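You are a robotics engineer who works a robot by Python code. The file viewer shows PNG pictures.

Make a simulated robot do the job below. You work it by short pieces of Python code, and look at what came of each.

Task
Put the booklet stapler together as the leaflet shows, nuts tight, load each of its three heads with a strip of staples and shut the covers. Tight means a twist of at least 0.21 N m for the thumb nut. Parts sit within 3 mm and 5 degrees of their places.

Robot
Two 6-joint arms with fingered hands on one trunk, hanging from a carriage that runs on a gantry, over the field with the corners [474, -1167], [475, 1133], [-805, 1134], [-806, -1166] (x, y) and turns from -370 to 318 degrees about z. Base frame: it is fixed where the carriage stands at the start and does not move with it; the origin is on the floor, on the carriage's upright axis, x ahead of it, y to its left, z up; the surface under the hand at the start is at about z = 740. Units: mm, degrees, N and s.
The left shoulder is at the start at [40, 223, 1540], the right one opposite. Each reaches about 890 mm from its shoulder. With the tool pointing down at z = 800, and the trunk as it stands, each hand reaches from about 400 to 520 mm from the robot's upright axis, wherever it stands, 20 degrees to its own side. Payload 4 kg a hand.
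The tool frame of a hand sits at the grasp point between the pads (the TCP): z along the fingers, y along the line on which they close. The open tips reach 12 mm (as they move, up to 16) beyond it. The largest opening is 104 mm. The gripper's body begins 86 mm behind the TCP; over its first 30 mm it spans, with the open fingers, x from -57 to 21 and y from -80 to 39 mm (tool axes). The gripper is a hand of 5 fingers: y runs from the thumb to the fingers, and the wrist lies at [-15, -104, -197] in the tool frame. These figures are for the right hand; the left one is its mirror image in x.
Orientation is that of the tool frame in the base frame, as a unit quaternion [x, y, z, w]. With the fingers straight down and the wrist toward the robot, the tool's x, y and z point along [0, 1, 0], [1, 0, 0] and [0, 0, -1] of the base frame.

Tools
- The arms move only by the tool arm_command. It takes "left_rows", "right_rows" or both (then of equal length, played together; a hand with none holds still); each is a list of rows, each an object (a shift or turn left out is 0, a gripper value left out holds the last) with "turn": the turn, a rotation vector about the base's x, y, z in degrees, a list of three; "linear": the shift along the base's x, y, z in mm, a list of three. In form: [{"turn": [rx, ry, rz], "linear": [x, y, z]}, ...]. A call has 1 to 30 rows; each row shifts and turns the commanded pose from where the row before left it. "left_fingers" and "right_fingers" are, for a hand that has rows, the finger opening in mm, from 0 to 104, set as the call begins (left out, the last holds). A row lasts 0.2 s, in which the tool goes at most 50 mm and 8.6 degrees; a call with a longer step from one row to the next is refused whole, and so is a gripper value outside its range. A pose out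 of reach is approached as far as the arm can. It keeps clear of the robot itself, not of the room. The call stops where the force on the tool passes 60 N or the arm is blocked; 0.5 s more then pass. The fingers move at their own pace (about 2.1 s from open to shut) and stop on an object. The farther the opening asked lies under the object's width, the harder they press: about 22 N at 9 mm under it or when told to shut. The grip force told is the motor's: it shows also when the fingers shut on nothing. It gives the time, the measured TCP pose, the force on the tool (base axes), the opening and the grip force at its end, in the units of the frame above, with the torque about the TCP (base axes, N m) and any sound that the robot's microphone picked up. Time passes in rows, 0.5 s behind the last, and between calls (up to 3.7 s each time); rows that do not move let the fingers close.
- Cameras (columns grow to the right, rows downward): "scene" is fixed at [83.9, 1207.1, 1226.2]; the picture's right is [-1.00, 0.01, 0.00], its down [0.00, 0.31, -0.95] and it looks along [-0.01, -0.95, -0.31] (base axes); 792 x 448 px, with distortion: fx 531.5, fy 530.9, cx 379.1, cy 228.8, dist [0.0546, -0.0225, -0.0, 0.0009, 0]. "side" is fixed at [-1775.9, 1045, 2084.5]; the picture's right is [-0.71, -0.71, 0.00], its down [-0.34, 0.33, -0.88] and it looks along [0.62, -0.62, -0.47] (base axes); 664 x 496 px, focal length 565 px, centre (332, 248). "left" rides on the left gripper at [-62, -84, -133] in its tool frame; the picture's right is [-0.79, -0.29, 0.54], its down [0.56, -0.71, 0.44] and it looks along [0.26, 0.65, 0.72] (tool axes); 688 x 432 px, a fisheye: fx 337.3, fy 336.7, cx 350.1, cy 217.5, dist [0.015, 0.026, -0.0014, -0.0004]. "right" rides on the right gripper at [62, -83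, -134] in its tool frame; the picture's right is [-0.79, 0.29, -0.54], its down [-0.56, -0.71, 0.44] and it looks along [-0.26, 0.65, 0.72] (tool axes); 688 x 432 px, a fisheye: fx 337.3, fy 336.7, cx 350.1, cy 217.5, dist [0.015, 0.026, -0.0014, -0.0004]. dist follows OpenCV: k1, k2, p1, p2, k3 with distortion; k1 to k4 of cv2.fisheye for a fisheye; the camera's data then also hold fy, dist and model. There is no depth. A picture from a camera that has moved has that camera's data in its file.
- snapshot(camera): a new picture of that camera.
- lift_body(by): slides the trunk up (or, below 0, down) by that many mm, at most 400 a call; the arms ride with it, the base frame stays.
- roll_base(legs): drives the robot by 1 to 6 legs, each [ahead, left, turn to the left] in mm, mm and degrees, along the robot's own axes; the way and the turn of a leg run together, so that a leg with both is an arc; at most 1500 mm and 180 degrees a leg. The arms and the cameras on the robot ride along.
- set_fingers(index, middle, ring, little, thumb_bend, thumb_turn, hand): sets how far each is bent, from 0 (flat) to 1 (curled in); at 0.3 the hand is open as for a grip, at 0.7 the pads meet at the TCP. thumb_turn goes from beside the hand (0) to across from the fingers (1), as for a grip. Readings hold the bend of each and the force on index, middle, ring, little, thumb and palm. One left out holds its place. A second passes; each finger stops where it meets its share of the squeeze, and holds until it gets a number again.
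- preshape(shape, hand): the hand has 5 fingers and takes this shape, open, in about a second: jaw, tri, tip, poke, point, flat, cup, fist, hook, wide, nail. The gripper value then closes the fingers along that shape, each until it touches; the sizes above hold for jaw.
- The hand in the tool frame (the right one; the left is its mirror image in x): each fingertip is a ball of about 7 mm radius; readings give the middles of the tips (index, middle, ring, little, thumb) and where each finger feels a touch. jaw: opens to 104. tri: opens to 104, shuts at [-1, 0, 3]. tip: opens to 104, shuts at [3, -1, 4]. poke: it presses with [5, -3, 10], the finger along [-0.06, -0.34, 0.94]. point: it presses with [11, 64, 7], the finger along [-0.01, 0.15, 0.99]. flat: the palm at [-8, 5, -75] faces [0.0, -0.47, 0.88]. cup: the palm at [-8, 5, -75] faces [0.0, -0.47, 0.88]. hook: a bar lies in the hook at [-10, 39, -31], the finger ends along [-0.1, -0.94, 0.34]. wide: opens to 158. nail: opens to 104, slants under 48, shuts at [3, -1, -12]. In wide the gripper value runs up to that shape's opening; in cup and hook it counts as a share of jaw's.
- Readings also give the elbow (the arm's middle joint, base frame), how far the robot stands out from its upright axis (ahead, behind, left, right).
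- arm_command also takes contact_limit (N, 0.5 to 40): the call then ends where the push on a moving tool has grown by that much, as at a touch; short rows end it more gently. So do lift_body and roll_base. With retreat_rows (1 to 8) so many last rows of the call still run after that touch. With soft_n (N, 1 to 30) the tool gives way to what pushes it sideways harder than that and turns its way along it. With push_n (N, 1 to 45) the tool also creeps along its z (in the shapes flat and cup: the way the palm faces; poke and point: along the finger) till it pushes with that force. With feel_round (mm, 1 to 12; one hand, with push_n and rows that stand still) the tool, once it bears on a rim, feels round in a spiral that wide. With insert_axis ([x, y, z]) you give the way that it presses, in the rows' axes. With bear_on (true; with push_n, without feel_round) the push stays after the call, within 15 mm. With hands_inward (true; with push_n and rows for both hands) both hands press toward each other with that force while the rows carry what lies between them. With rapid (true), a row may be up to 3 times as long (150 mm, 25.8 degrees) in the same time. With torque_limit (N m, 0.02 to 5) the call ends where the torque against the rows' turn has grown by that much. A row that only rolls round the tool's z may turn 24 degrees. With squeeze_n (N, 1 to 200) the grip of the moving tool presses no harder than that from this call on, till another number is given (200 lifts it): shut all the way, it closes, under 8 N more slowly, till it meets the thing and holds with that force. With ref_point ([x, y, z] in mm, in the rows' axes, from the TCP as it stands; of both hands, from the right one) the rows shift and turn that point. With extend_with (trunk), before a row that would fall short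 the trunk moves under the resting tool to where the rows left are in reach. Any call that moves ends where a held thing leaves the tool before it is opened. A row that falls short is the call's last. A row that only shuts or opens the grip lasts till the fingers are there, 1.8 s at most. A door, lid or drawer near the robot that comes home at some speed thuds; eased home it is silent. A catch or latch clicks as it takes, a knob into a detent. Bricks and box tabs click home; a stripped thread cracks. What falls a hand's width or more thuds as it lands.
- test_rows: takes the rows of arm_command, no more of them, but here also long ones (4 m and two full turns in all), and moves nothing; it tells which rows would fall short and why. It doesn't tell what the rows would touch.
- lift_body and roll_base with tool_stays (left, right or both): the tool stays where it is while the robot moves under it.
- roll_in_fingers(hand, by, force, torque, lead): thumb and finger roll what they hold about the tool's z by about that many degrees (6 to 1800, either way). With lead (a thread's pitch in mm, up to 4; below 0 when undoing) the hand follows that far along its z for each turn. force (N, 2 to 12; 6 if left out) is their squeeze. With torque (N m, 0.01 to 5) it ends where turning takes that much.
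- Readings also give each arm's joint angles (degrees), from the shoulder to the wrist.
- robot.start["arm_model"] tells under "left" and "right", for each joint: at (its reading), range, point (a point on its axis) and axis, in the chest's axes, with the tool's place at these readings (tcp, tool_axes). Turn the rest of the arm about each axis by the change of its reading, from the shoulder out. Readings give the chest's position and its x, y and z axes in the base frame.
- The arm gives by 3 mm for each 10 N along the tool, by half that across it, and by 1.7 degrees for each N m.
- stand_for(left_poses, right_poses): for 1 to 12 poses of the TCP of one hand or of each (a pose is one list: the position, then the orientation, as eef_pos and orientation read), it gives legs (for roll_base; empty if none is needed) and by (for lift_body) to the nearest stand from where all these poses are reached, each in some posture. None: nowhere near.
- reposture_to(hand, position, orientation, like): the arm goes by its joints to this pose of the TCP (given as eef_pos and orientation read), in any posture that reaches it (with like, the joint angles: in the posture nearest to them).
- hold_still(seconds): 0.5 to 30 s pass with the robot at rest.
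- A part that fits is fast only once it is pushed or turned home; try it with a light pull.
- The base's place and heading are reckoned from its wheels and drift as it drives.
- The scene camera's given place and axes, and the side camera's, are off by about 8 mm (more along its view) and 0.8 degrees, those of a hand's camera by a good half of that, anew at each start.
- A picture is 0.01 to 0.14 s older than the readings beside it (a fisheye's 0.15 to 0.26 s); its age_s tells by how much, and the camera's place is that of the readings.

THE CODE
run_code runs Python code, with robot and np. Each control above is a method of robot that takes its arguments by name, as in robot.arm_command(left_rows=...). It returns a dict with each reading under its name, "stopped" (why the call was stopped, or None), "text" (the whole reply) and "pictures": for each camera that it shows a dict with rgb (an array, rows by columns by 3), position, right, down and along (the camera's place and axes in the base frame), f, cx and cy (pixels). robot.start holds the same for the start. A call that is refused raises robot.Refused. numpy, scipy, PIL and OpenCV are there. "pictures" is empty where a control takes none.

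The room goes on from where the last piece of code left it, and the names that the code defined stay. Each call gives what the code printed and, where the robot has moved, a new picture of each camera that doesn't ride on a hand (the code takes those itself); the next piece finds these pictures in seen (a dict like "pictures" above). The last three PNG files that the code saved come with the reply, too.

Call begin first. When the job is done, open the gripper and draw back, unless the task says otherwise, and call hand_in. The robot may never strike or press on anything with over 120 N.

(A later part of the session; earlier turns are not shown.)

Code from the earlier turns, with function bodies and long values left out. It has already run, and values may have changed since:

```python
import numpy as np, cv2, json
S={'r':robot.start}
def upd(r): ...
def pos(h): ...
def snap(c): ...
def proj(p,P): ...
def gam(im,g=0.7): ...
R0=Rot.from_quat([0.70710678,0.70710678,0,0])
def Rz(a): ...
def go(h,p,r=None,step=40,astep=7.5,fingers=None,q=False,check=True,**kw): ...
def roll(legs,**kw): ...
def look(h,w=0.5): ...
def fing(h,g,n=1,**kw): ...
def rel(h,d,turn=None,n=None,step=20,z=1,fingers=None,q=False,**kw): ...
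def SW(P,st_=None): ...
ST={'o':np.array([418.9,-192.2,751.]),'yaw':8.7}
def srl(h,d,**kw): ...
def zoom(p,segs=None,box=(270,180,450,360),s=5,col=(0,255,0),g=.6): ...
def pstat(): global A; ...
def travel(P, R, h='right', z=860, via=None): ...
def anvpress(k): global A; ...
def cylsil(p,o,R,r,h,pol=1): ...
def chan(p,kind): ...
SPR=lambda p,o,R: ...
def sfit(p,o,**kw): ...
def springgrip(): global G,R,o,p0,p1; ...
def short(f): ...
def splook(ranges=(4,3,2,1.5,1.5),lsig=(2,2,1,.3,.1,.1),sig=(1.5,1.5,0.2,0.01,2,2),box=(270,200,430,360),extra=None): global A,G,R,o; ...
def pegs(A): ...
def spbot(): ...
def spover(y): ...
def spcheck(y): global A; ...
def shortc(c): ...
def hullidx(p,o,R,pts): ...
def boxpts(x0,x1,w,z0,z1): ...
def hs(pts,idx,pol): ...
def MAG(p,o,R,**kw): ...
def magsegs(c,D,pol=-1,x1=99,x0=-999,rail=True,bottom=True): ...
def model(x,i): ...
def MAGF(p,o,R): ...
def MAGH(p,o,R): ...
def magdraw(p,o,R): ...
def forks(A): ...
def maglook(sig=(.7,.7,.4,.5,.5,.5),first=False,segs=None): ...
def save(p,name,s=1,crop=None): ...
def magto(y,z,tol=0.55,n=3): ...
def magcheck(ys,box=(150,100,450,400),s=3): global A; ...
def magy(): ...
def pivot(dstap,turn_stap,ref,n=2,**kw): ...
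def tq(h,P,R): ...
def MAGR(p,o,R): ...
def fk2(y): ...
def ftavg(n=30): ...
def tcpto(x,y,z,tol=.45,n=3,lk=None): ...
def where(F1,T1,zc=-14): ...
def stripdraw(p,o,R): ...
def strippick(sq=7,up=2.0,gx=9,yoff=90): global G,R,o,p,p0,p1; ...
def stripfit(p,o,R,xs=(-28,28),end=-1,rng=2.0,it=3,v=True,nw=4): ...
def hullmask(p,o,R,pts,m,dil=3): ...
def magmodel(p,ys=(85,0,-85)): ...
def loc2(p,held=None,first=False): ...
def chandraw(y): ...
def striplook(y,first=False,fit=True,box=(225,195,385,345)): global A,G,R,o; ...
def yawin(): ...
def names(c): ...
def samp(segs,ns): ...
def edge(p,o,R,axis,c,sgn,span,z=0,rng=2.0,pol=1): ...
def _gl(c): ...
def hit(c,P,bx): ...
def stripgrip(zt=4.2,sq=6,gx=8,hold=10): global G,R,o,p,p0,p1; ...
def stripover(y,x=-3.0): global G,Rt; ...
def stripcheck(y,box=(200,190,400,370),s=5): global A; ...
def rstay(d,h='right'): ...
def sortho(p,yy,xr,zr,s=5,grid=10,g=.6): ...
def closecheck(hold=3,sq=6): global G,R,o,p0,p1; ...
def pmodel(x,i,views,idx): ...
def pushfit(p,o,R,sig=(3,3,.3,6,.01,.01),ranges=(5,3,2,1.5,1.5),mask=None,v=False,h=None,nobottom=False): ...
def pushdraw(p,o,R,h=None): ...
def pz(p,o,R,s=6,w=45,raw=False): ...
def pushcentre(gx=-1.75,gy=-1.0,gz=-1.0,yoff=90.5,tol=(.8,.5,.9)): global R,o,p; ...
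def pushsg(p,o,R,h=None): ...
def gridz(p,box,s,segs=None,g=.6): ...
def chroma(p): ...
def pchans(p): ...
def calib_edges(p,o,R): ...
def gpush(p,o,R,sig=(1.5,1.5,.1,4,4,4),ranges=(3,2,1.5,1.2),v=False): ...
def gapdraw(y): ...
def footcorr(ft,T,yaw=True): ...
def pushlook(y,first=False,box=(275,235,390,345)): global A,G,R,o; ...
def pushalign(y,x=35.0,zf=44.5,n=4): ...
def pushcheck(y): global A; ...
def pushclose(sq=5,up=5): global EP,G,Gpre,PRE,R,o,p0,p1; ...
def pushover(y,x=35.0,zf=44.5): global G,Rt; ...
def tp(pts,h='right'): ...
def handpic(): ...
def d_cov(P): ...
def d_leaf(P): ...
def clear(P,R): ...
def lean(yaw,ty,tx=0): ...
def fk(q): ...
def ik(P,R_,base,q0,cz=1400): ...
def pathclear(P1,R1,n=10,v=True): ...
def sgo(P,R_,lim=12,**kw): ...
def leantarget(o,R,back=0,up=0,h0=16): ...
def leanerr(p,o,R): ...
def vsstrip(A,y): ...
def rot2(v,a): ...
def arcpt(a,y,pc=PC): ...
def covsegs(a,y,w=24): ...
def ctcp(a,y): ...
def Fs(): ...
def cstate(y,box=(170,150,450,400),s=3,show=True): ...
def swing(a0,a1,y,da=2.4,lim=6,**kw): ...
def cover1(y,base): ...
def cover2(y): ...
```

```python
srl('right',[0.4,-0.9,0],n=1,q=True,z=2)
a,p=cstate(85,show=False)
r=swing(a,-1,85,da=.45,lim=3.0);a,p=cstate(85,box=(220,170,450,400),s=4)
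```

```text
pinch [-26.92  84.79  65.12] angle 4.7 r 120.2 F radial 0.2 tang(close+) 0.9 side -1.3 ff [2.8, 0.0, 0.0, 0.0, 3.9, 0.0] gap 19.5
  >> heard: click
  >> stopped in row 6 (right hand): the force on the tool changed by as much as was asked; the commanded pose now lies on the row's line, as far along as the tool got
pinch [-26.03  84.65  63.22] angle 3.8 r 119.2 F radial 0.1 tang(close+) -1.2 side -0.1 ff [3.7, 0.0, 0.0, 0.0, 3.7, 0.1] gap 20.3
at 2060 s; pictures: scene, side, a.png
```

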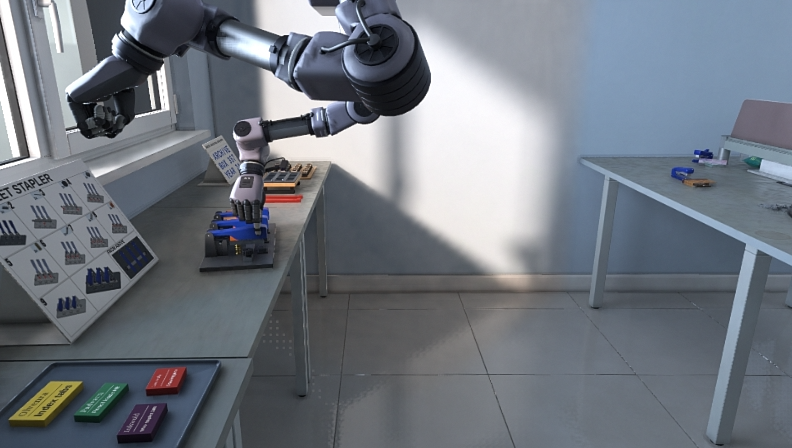

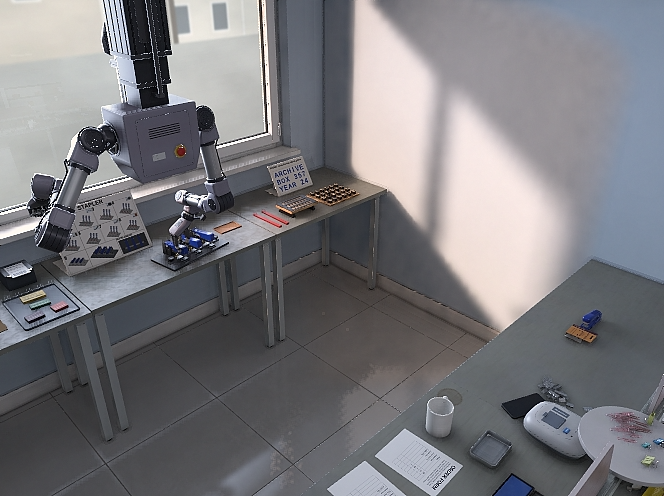

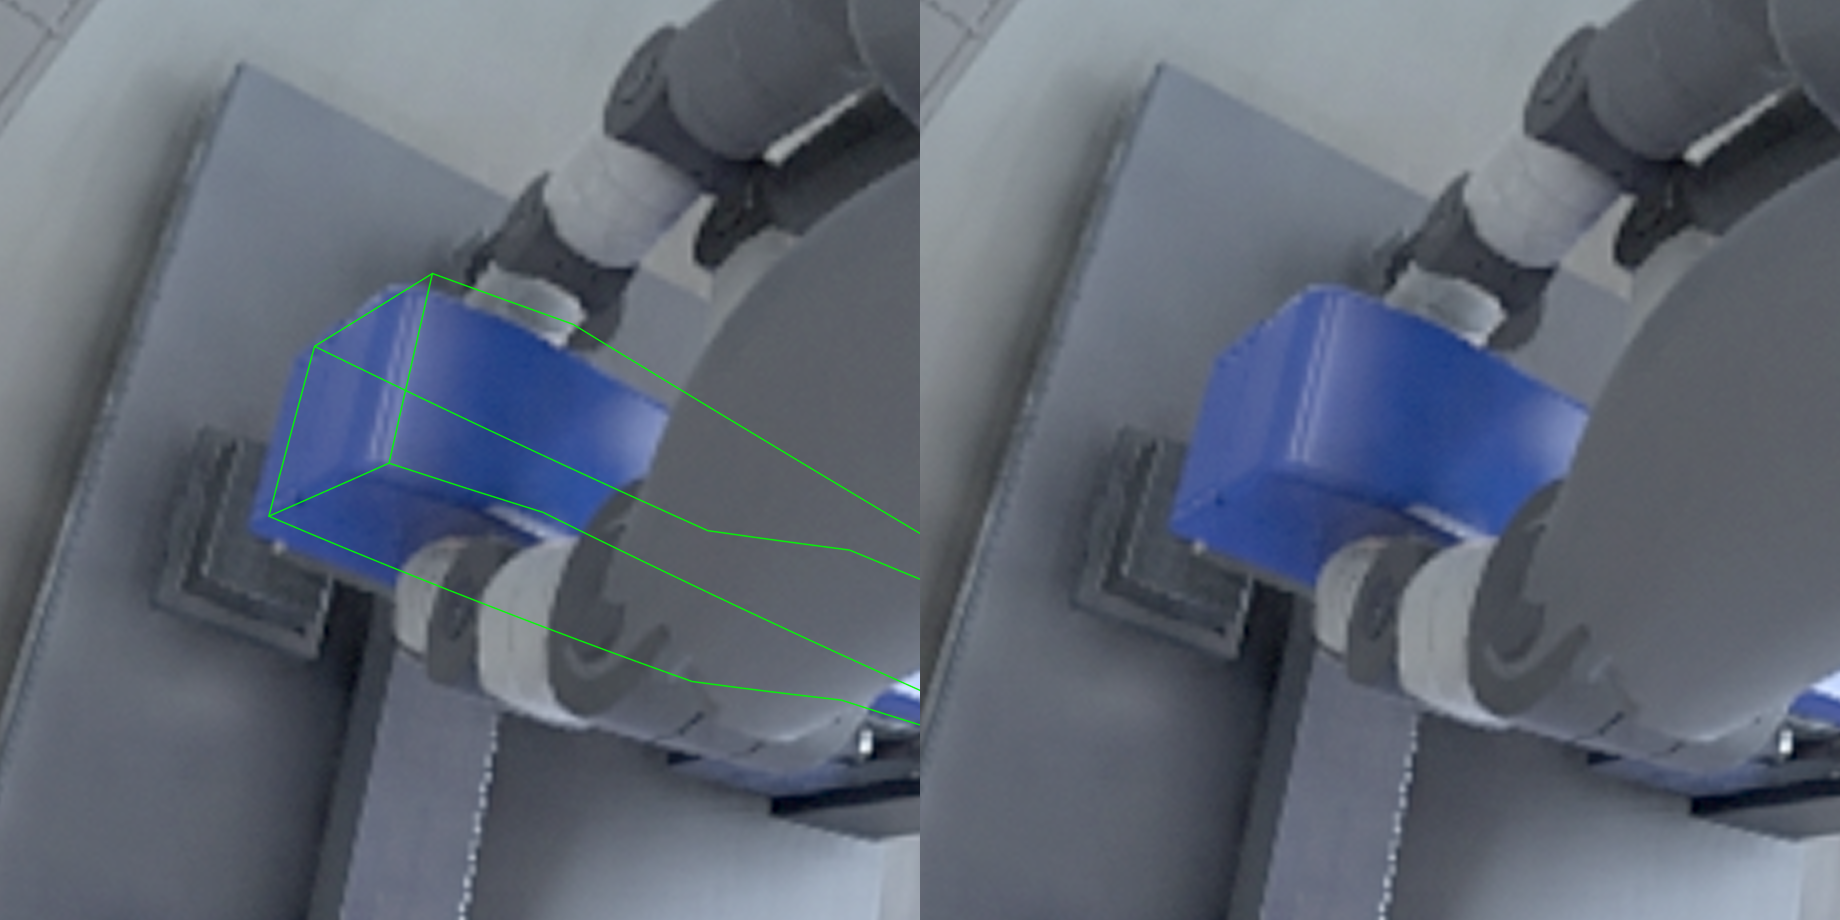

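```python
r=swing(a,a-2,85,da=.3,lim=2.5);a,p=cstate(85,show=False)
r=swing(a,a+2.5,85,da=.3,lim=2.5);a,p=cstate(85,show=False)
r=swing(a,a-3,85,da=.3,lim=3.0);a,p=cstate(85,show=False)
fing('right',44,n=4)
rel('right',[0,0,50],n=4)
go('right',SW([-60,0,125]),Rz(60)*R0)
roll([[-330,0,0]])
Rv=lean(8.7,0,-25)
go('right',SW([-150,-75,95]),Rv)
p=look('right');FV=[p]
save(zoom(p,None,box=(0,0,688,432),s=2),'a.png')
```

```text
>> stopped in row 4 (right hand): the force on the tool changed by as much as was asked; the commanded pose now lies on the row's line, as far along as the tool got
pinch [-26.03  84.65  62.82] angle 3.6 r 119.2 F radial 0.1 tang(close+) -1.2 side -0.7 ff [3.5, 0.0, 0.1, 0.0, 3.6, 0.0] gap 20.4
pinch [-27.14  85.94  66.72] angle 5.4 r 120.6 F radial -0.6 tang(close+) 0.9 side -0.1 ff [3.2, 0.0, 0.0, 0.1, 3.5, 0.1] gap 19.9
  >> stopped in row 10 (right hand): the force on the tool changed by as much as was asked; the commanded pose now lies on the row's line, as far along as the tool got
pinch [-26.38  85.62  61.92] angle 3.2 r 119.5 F radial 0.2 tang(close+) -1.1 side -0.1 ff [3.6, 0.0, 0.1, 0.0, 3.6, 0.0] gap 20.1
right pos [ 382.4 -111.1  865.9] rpy [ 0.34  0.   89.31] F [0.0, 0.0, -0.3] T [0.0, 0.0, 0.01] gap 41.7 gf 0.1 ff [0.0, 0.2, 0.0, 0.1, 0.0, 0.0] stop None
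right pos [ 359.9 -201.2  877.2] rpy [ 0.22  0.06 59.62] F [0.1, 0.9, 0.6] T [-0.02, 0.01, 0.03] gap 41.7 gf 0.0 ff [0.0, 0.1, 0.1, 0.1, 0.1, 0.0] stop None
base [-203.3, 73.6, 0.3] None
right pos [ 280.2 -289.5  847.1] rpy [ -0.18 -24.89   9.09] F [0.1, 0.2, 0.6] T [-0.01, 0.0, -0.02] gap 41.7 gf 0.1 ff [0.1, 0.1, 0.0, 0.1, 0.1, 0.0] stop None
at 2078 s; pictures: scene, side, a.png
```

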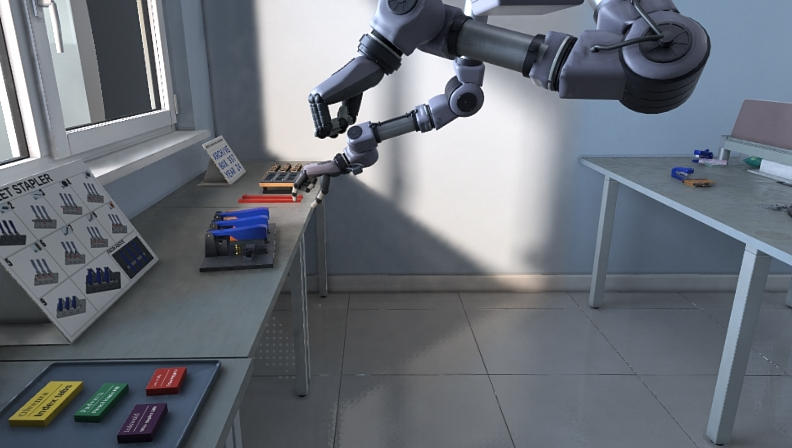

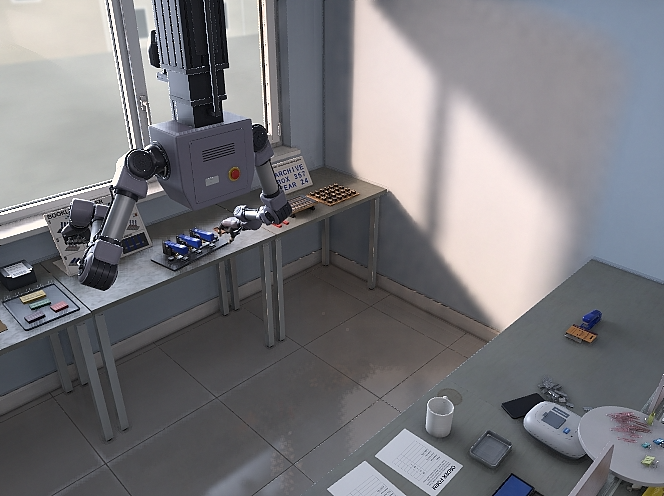

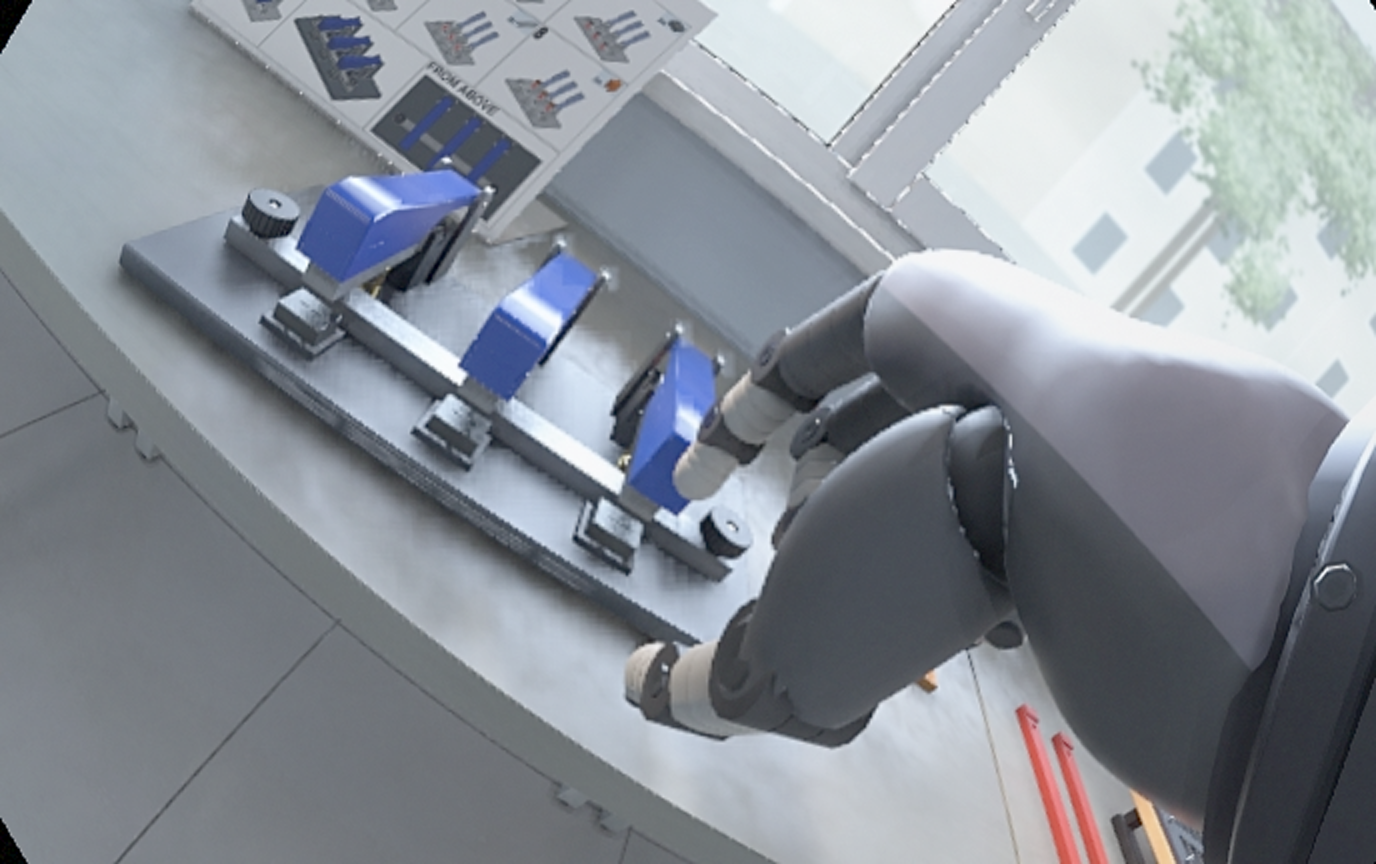

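```python
def frontortho(p,xx,yr,zr,s=5,grid=10,g=.8):
    H=int((zr[1]-zr[0])*s);W=int((yr[1]-yr[0])*s)
    ZZ,YY=np.meshgrid(zr[1]-(np.arange(H)+.5)/s,yr[1]-(np.arange(W)+.5)/s,indexing='ij')
    P=ST['o']+Rz(ST['yaw']).apply(np.stack([np.full(YY.size,xx),YY.ravel(),ZZ.ravel()],1))
    uv=proj(p,P).reshape(H,W,2).astype(np.float32)
    im=np.ascontiguousarray(gam(cv2.remap(p['rgb'],uv[...,0],uv[...,1],cv2.INTER_CUBIC),g));ov=im.copy()
    ys=np.arange(np.ceil(yr[0]/grid)*grid,yr[1],grid);zs=np.arange(np.ceil(zr[0]/grid)*grid,zr[1],grid)
    for y in ys: u=int((yr[1]-y)*s);cv2.line(ov,(u,0),(u,H),(0,255,0),1)
    for z in zs: v=int((zr[1]-z)*s);cv2.line(ov,(0,v),(W,v),(0,255,0),1)
    im=cv2.addWeighted(im,.75,ov,.25,0)
    for y in ys: cv2.putText(im,'%d'%y,(int((yr[1]-y)*s)-10,12),0,0.4,(255,255,0),1)
    for z in zs: cv2.putText(im,'%d'%z,(2,int((zr[1]-z)*s)+4),0,0.4,(255,255,0),1)
    return im
go('right',SW([-140,-105,70]),Rv);FV.append(look('right'))
go('right',SW([-140,-30,70]),Rv);FV.append(look('right'))
save(np.vstack([frontortho(q,-46.5,(-150,150),(-15,85),s=6) for q in FV[1:]]),'a.png')
sc=snap('scene');save(zoom(sc,None,box=(190,195,290,280),s=12,g=.7),'b.png')
```

```text
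right pos [ 299.1 -316.9  819.9] rpy [ -0.08 -24.88   8.65] F [0.1, 1.0, 0.0] T [-0.01, -0.04, 0.02] gap 41.7 gf 0.1 ff [0.0, 0.0, 0.0, 0.0, 0.0, 0.1] stop None
right pos [ 283.7 -243.7  821.4] rpy [  0.18 -25.33   8.44] F [0.3, -0.5, 0.1] T [-0.02, -0.01, 0.04] gap 41.7 gf 0.2 ff [0.0, 0.0, 0.1, 0.0, 0.0, 0.0] stop None
at 2081 s; pictures: scene, side, a.png, b.png
```

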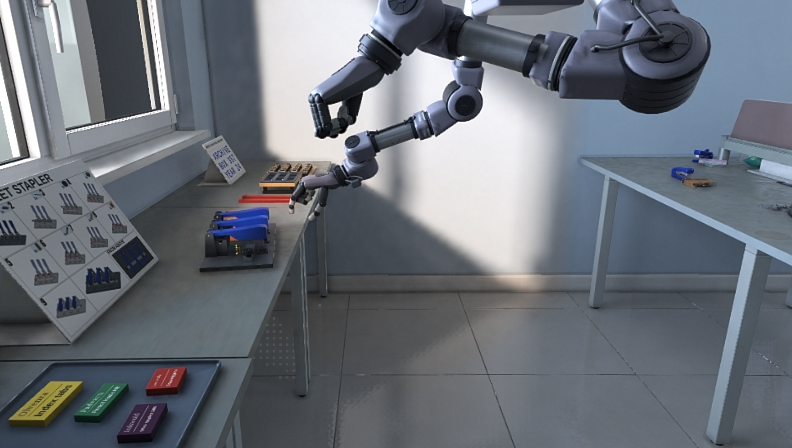

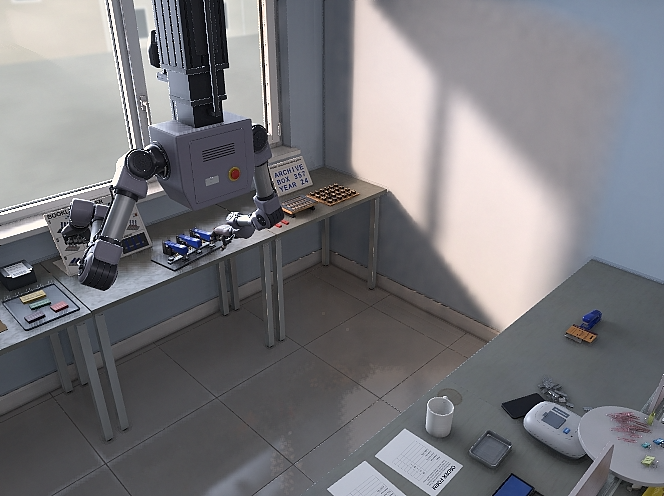

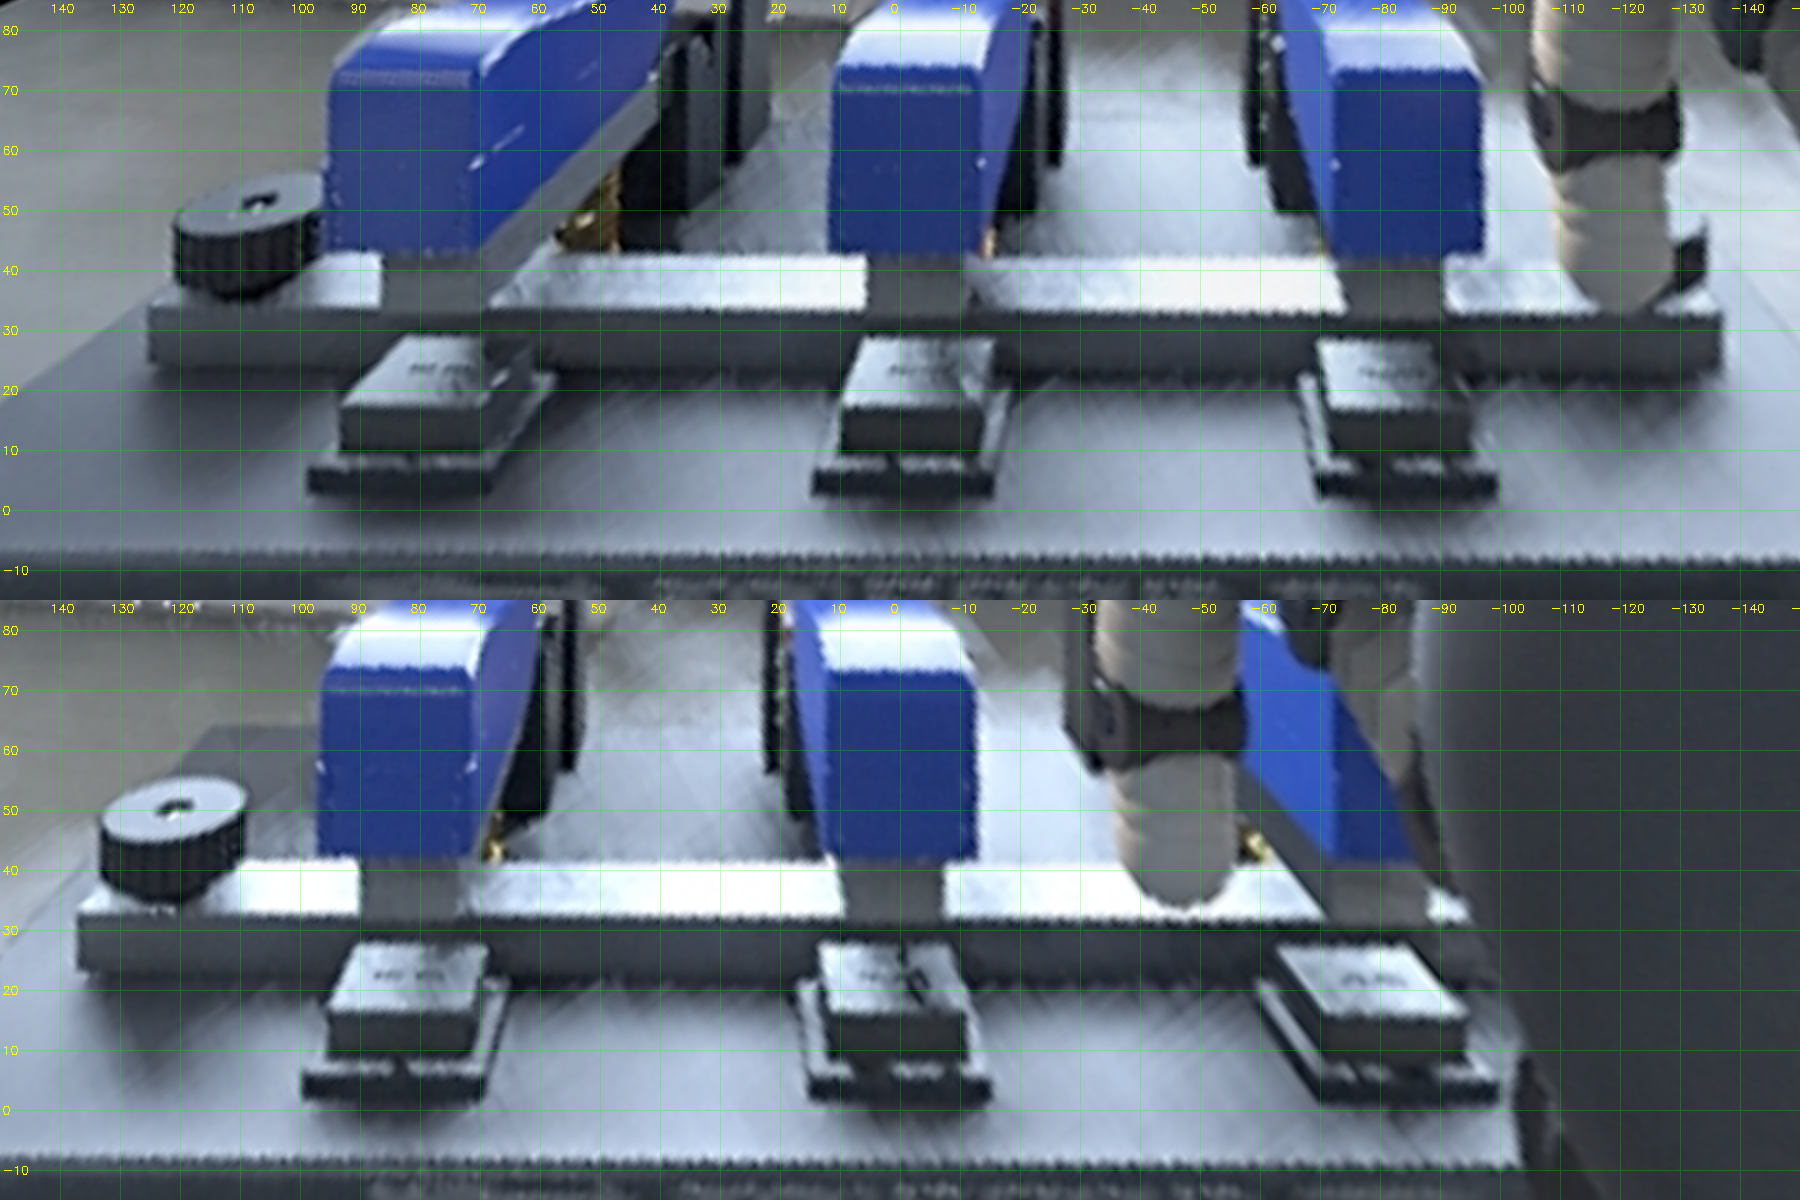

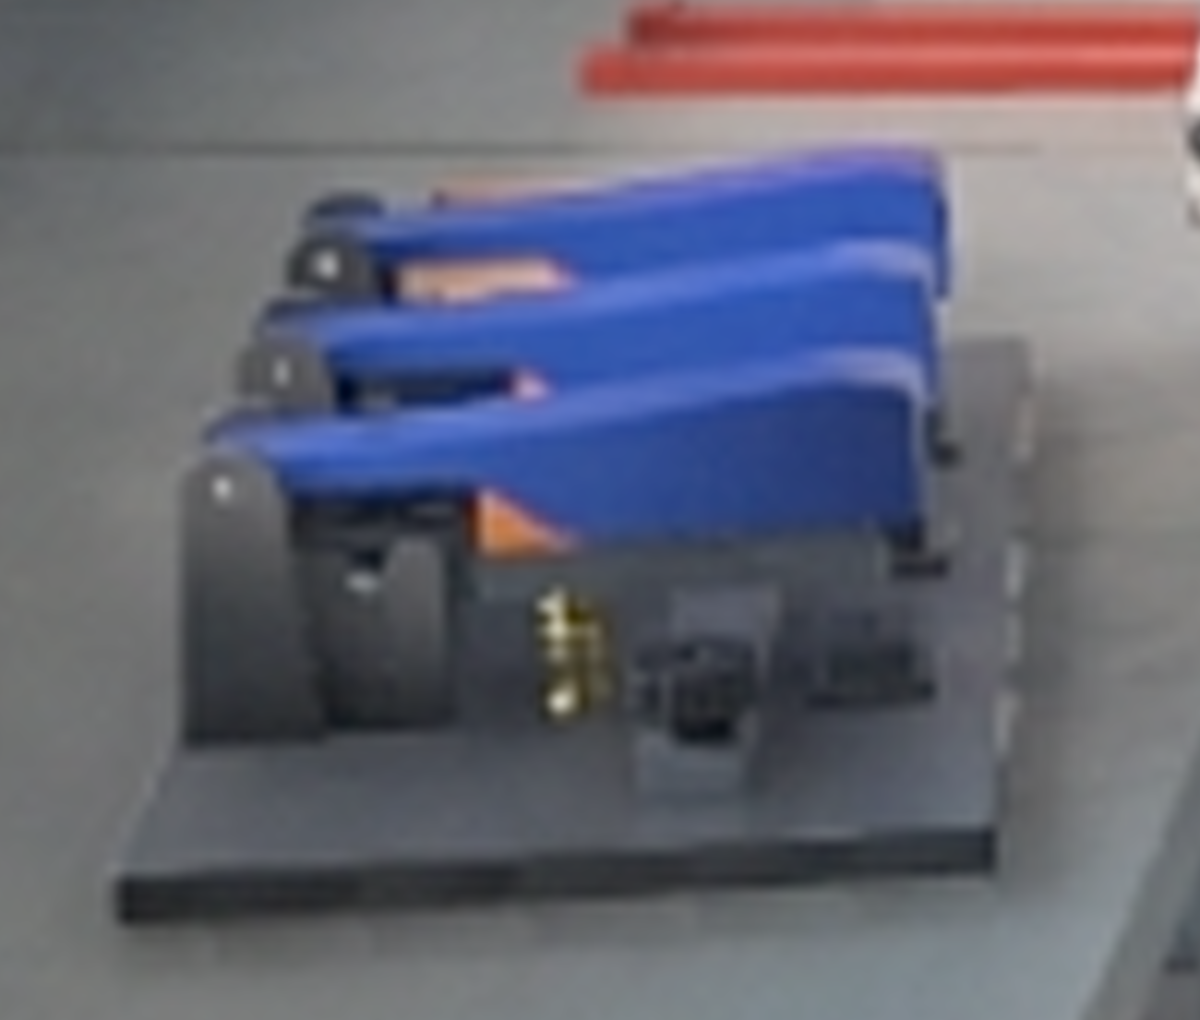

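```python
go('right',SW([-190,-110,170]),R0)
roll([[-150,0,0]])
upd(robot.preshape(shape='jaw',hand='right'));upd(robot.preshape(shape='jaw',hand='left'))
upd(robot.hold_still(seconds=5))
print(pos('right'),pos('left'),S['r']['right_finger_gap'],S['r']['left_finger_gap'],S['r']['robot x, y, heading'])
sc=snap('scene');sd=snap('side');s0=robot.start['pictures']
save(np.hstack([zoom(q,None,box=(0,120,340,448),s=3,g=.75) for q in (s0['scene'],sc)]),'a.png')
save(np.vstack([zoom(q,None,box=(0,160,400,340),s=4,g=.75) for q in (s0['side'],sd)]),'b.png')
```

```text
right pos [ 247.3 -328.6  921. ] rpy [-0.08 -0.08 -0.16] F [0.7, 0.4, 0.8] T [0.01, 0.0, 0.04] gap 41.7 gf 0.0 ff [0.0, 0.0, 0.1, 0.0, 0.0, 0.0] stop None
base [-347.9, 73.3, 0.4] None
[ 103.4 -329.7  920.8] [ -12.6  410.  1102.2] 103.0 95.9 [-348.4, 73.3, 0.4]
at 2093 s; pictures: scene, side, a.png, b.png
```

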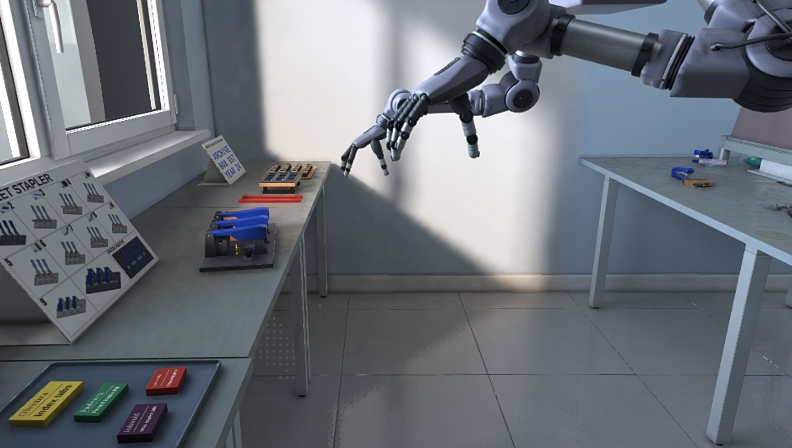

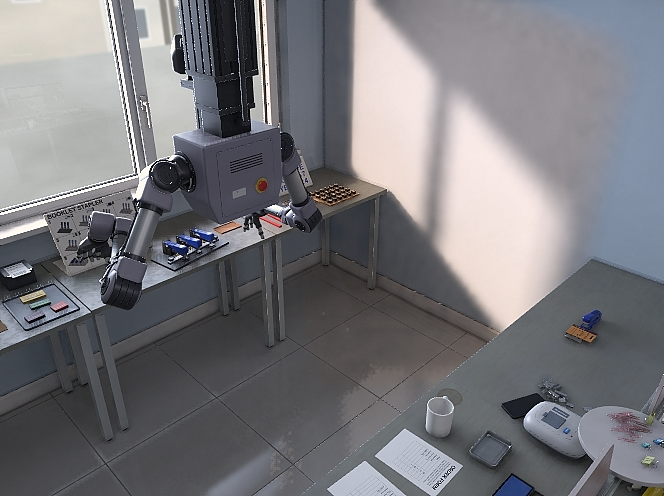

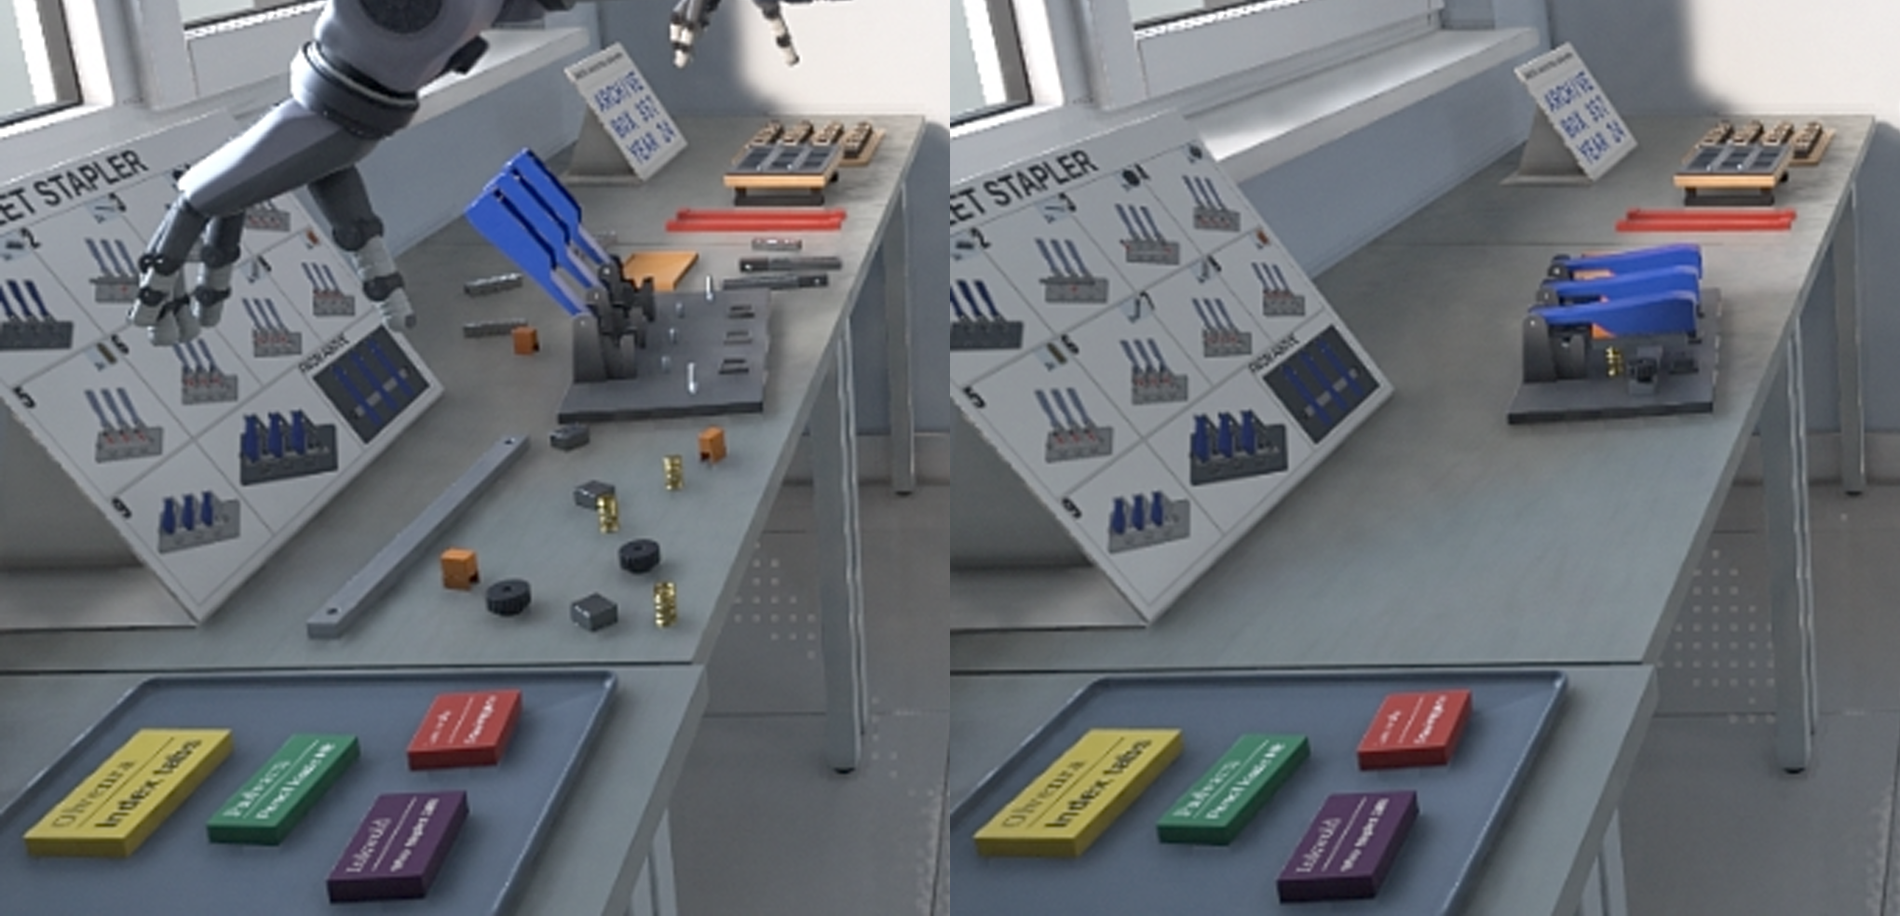

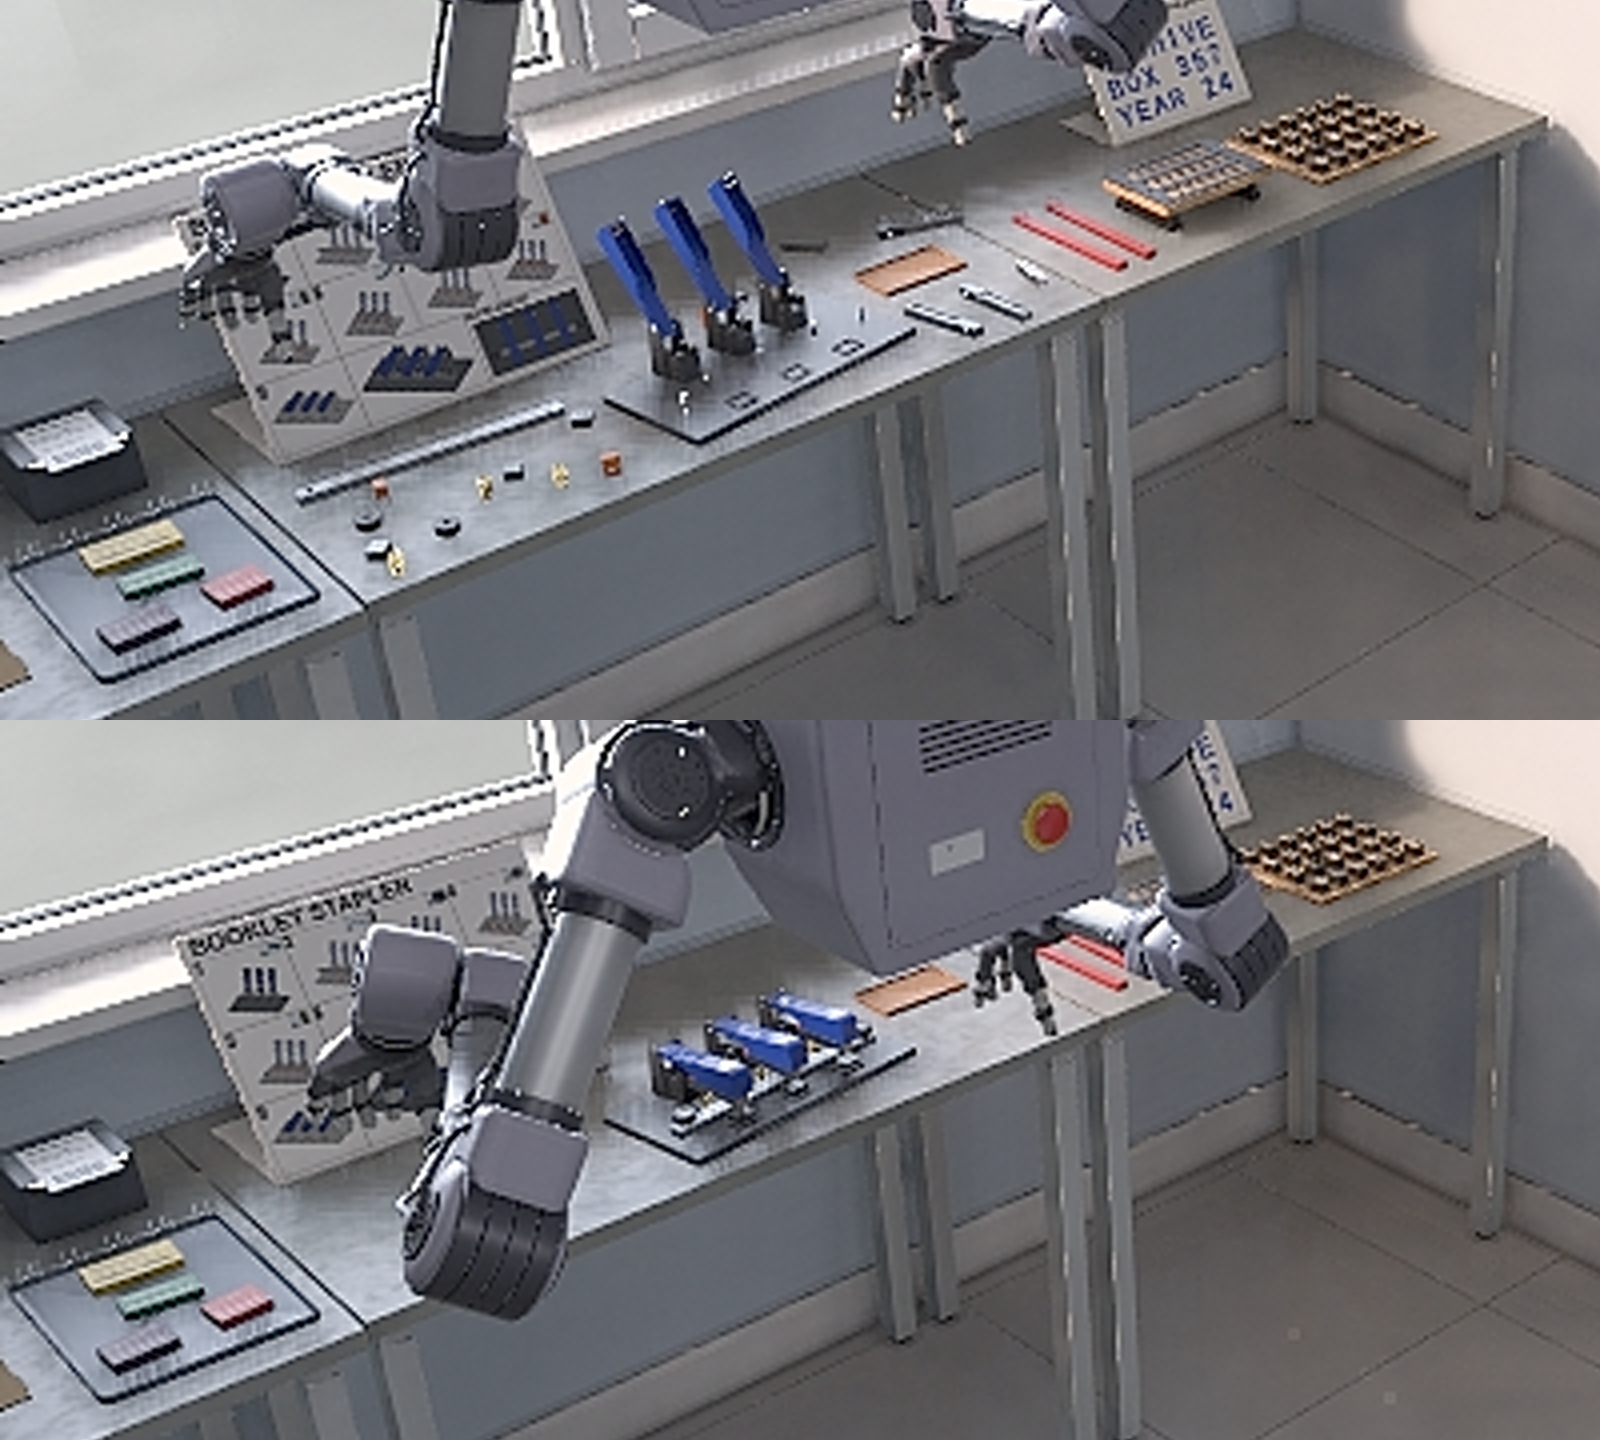

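Request:
hand_in()

```text
Handed in.
```

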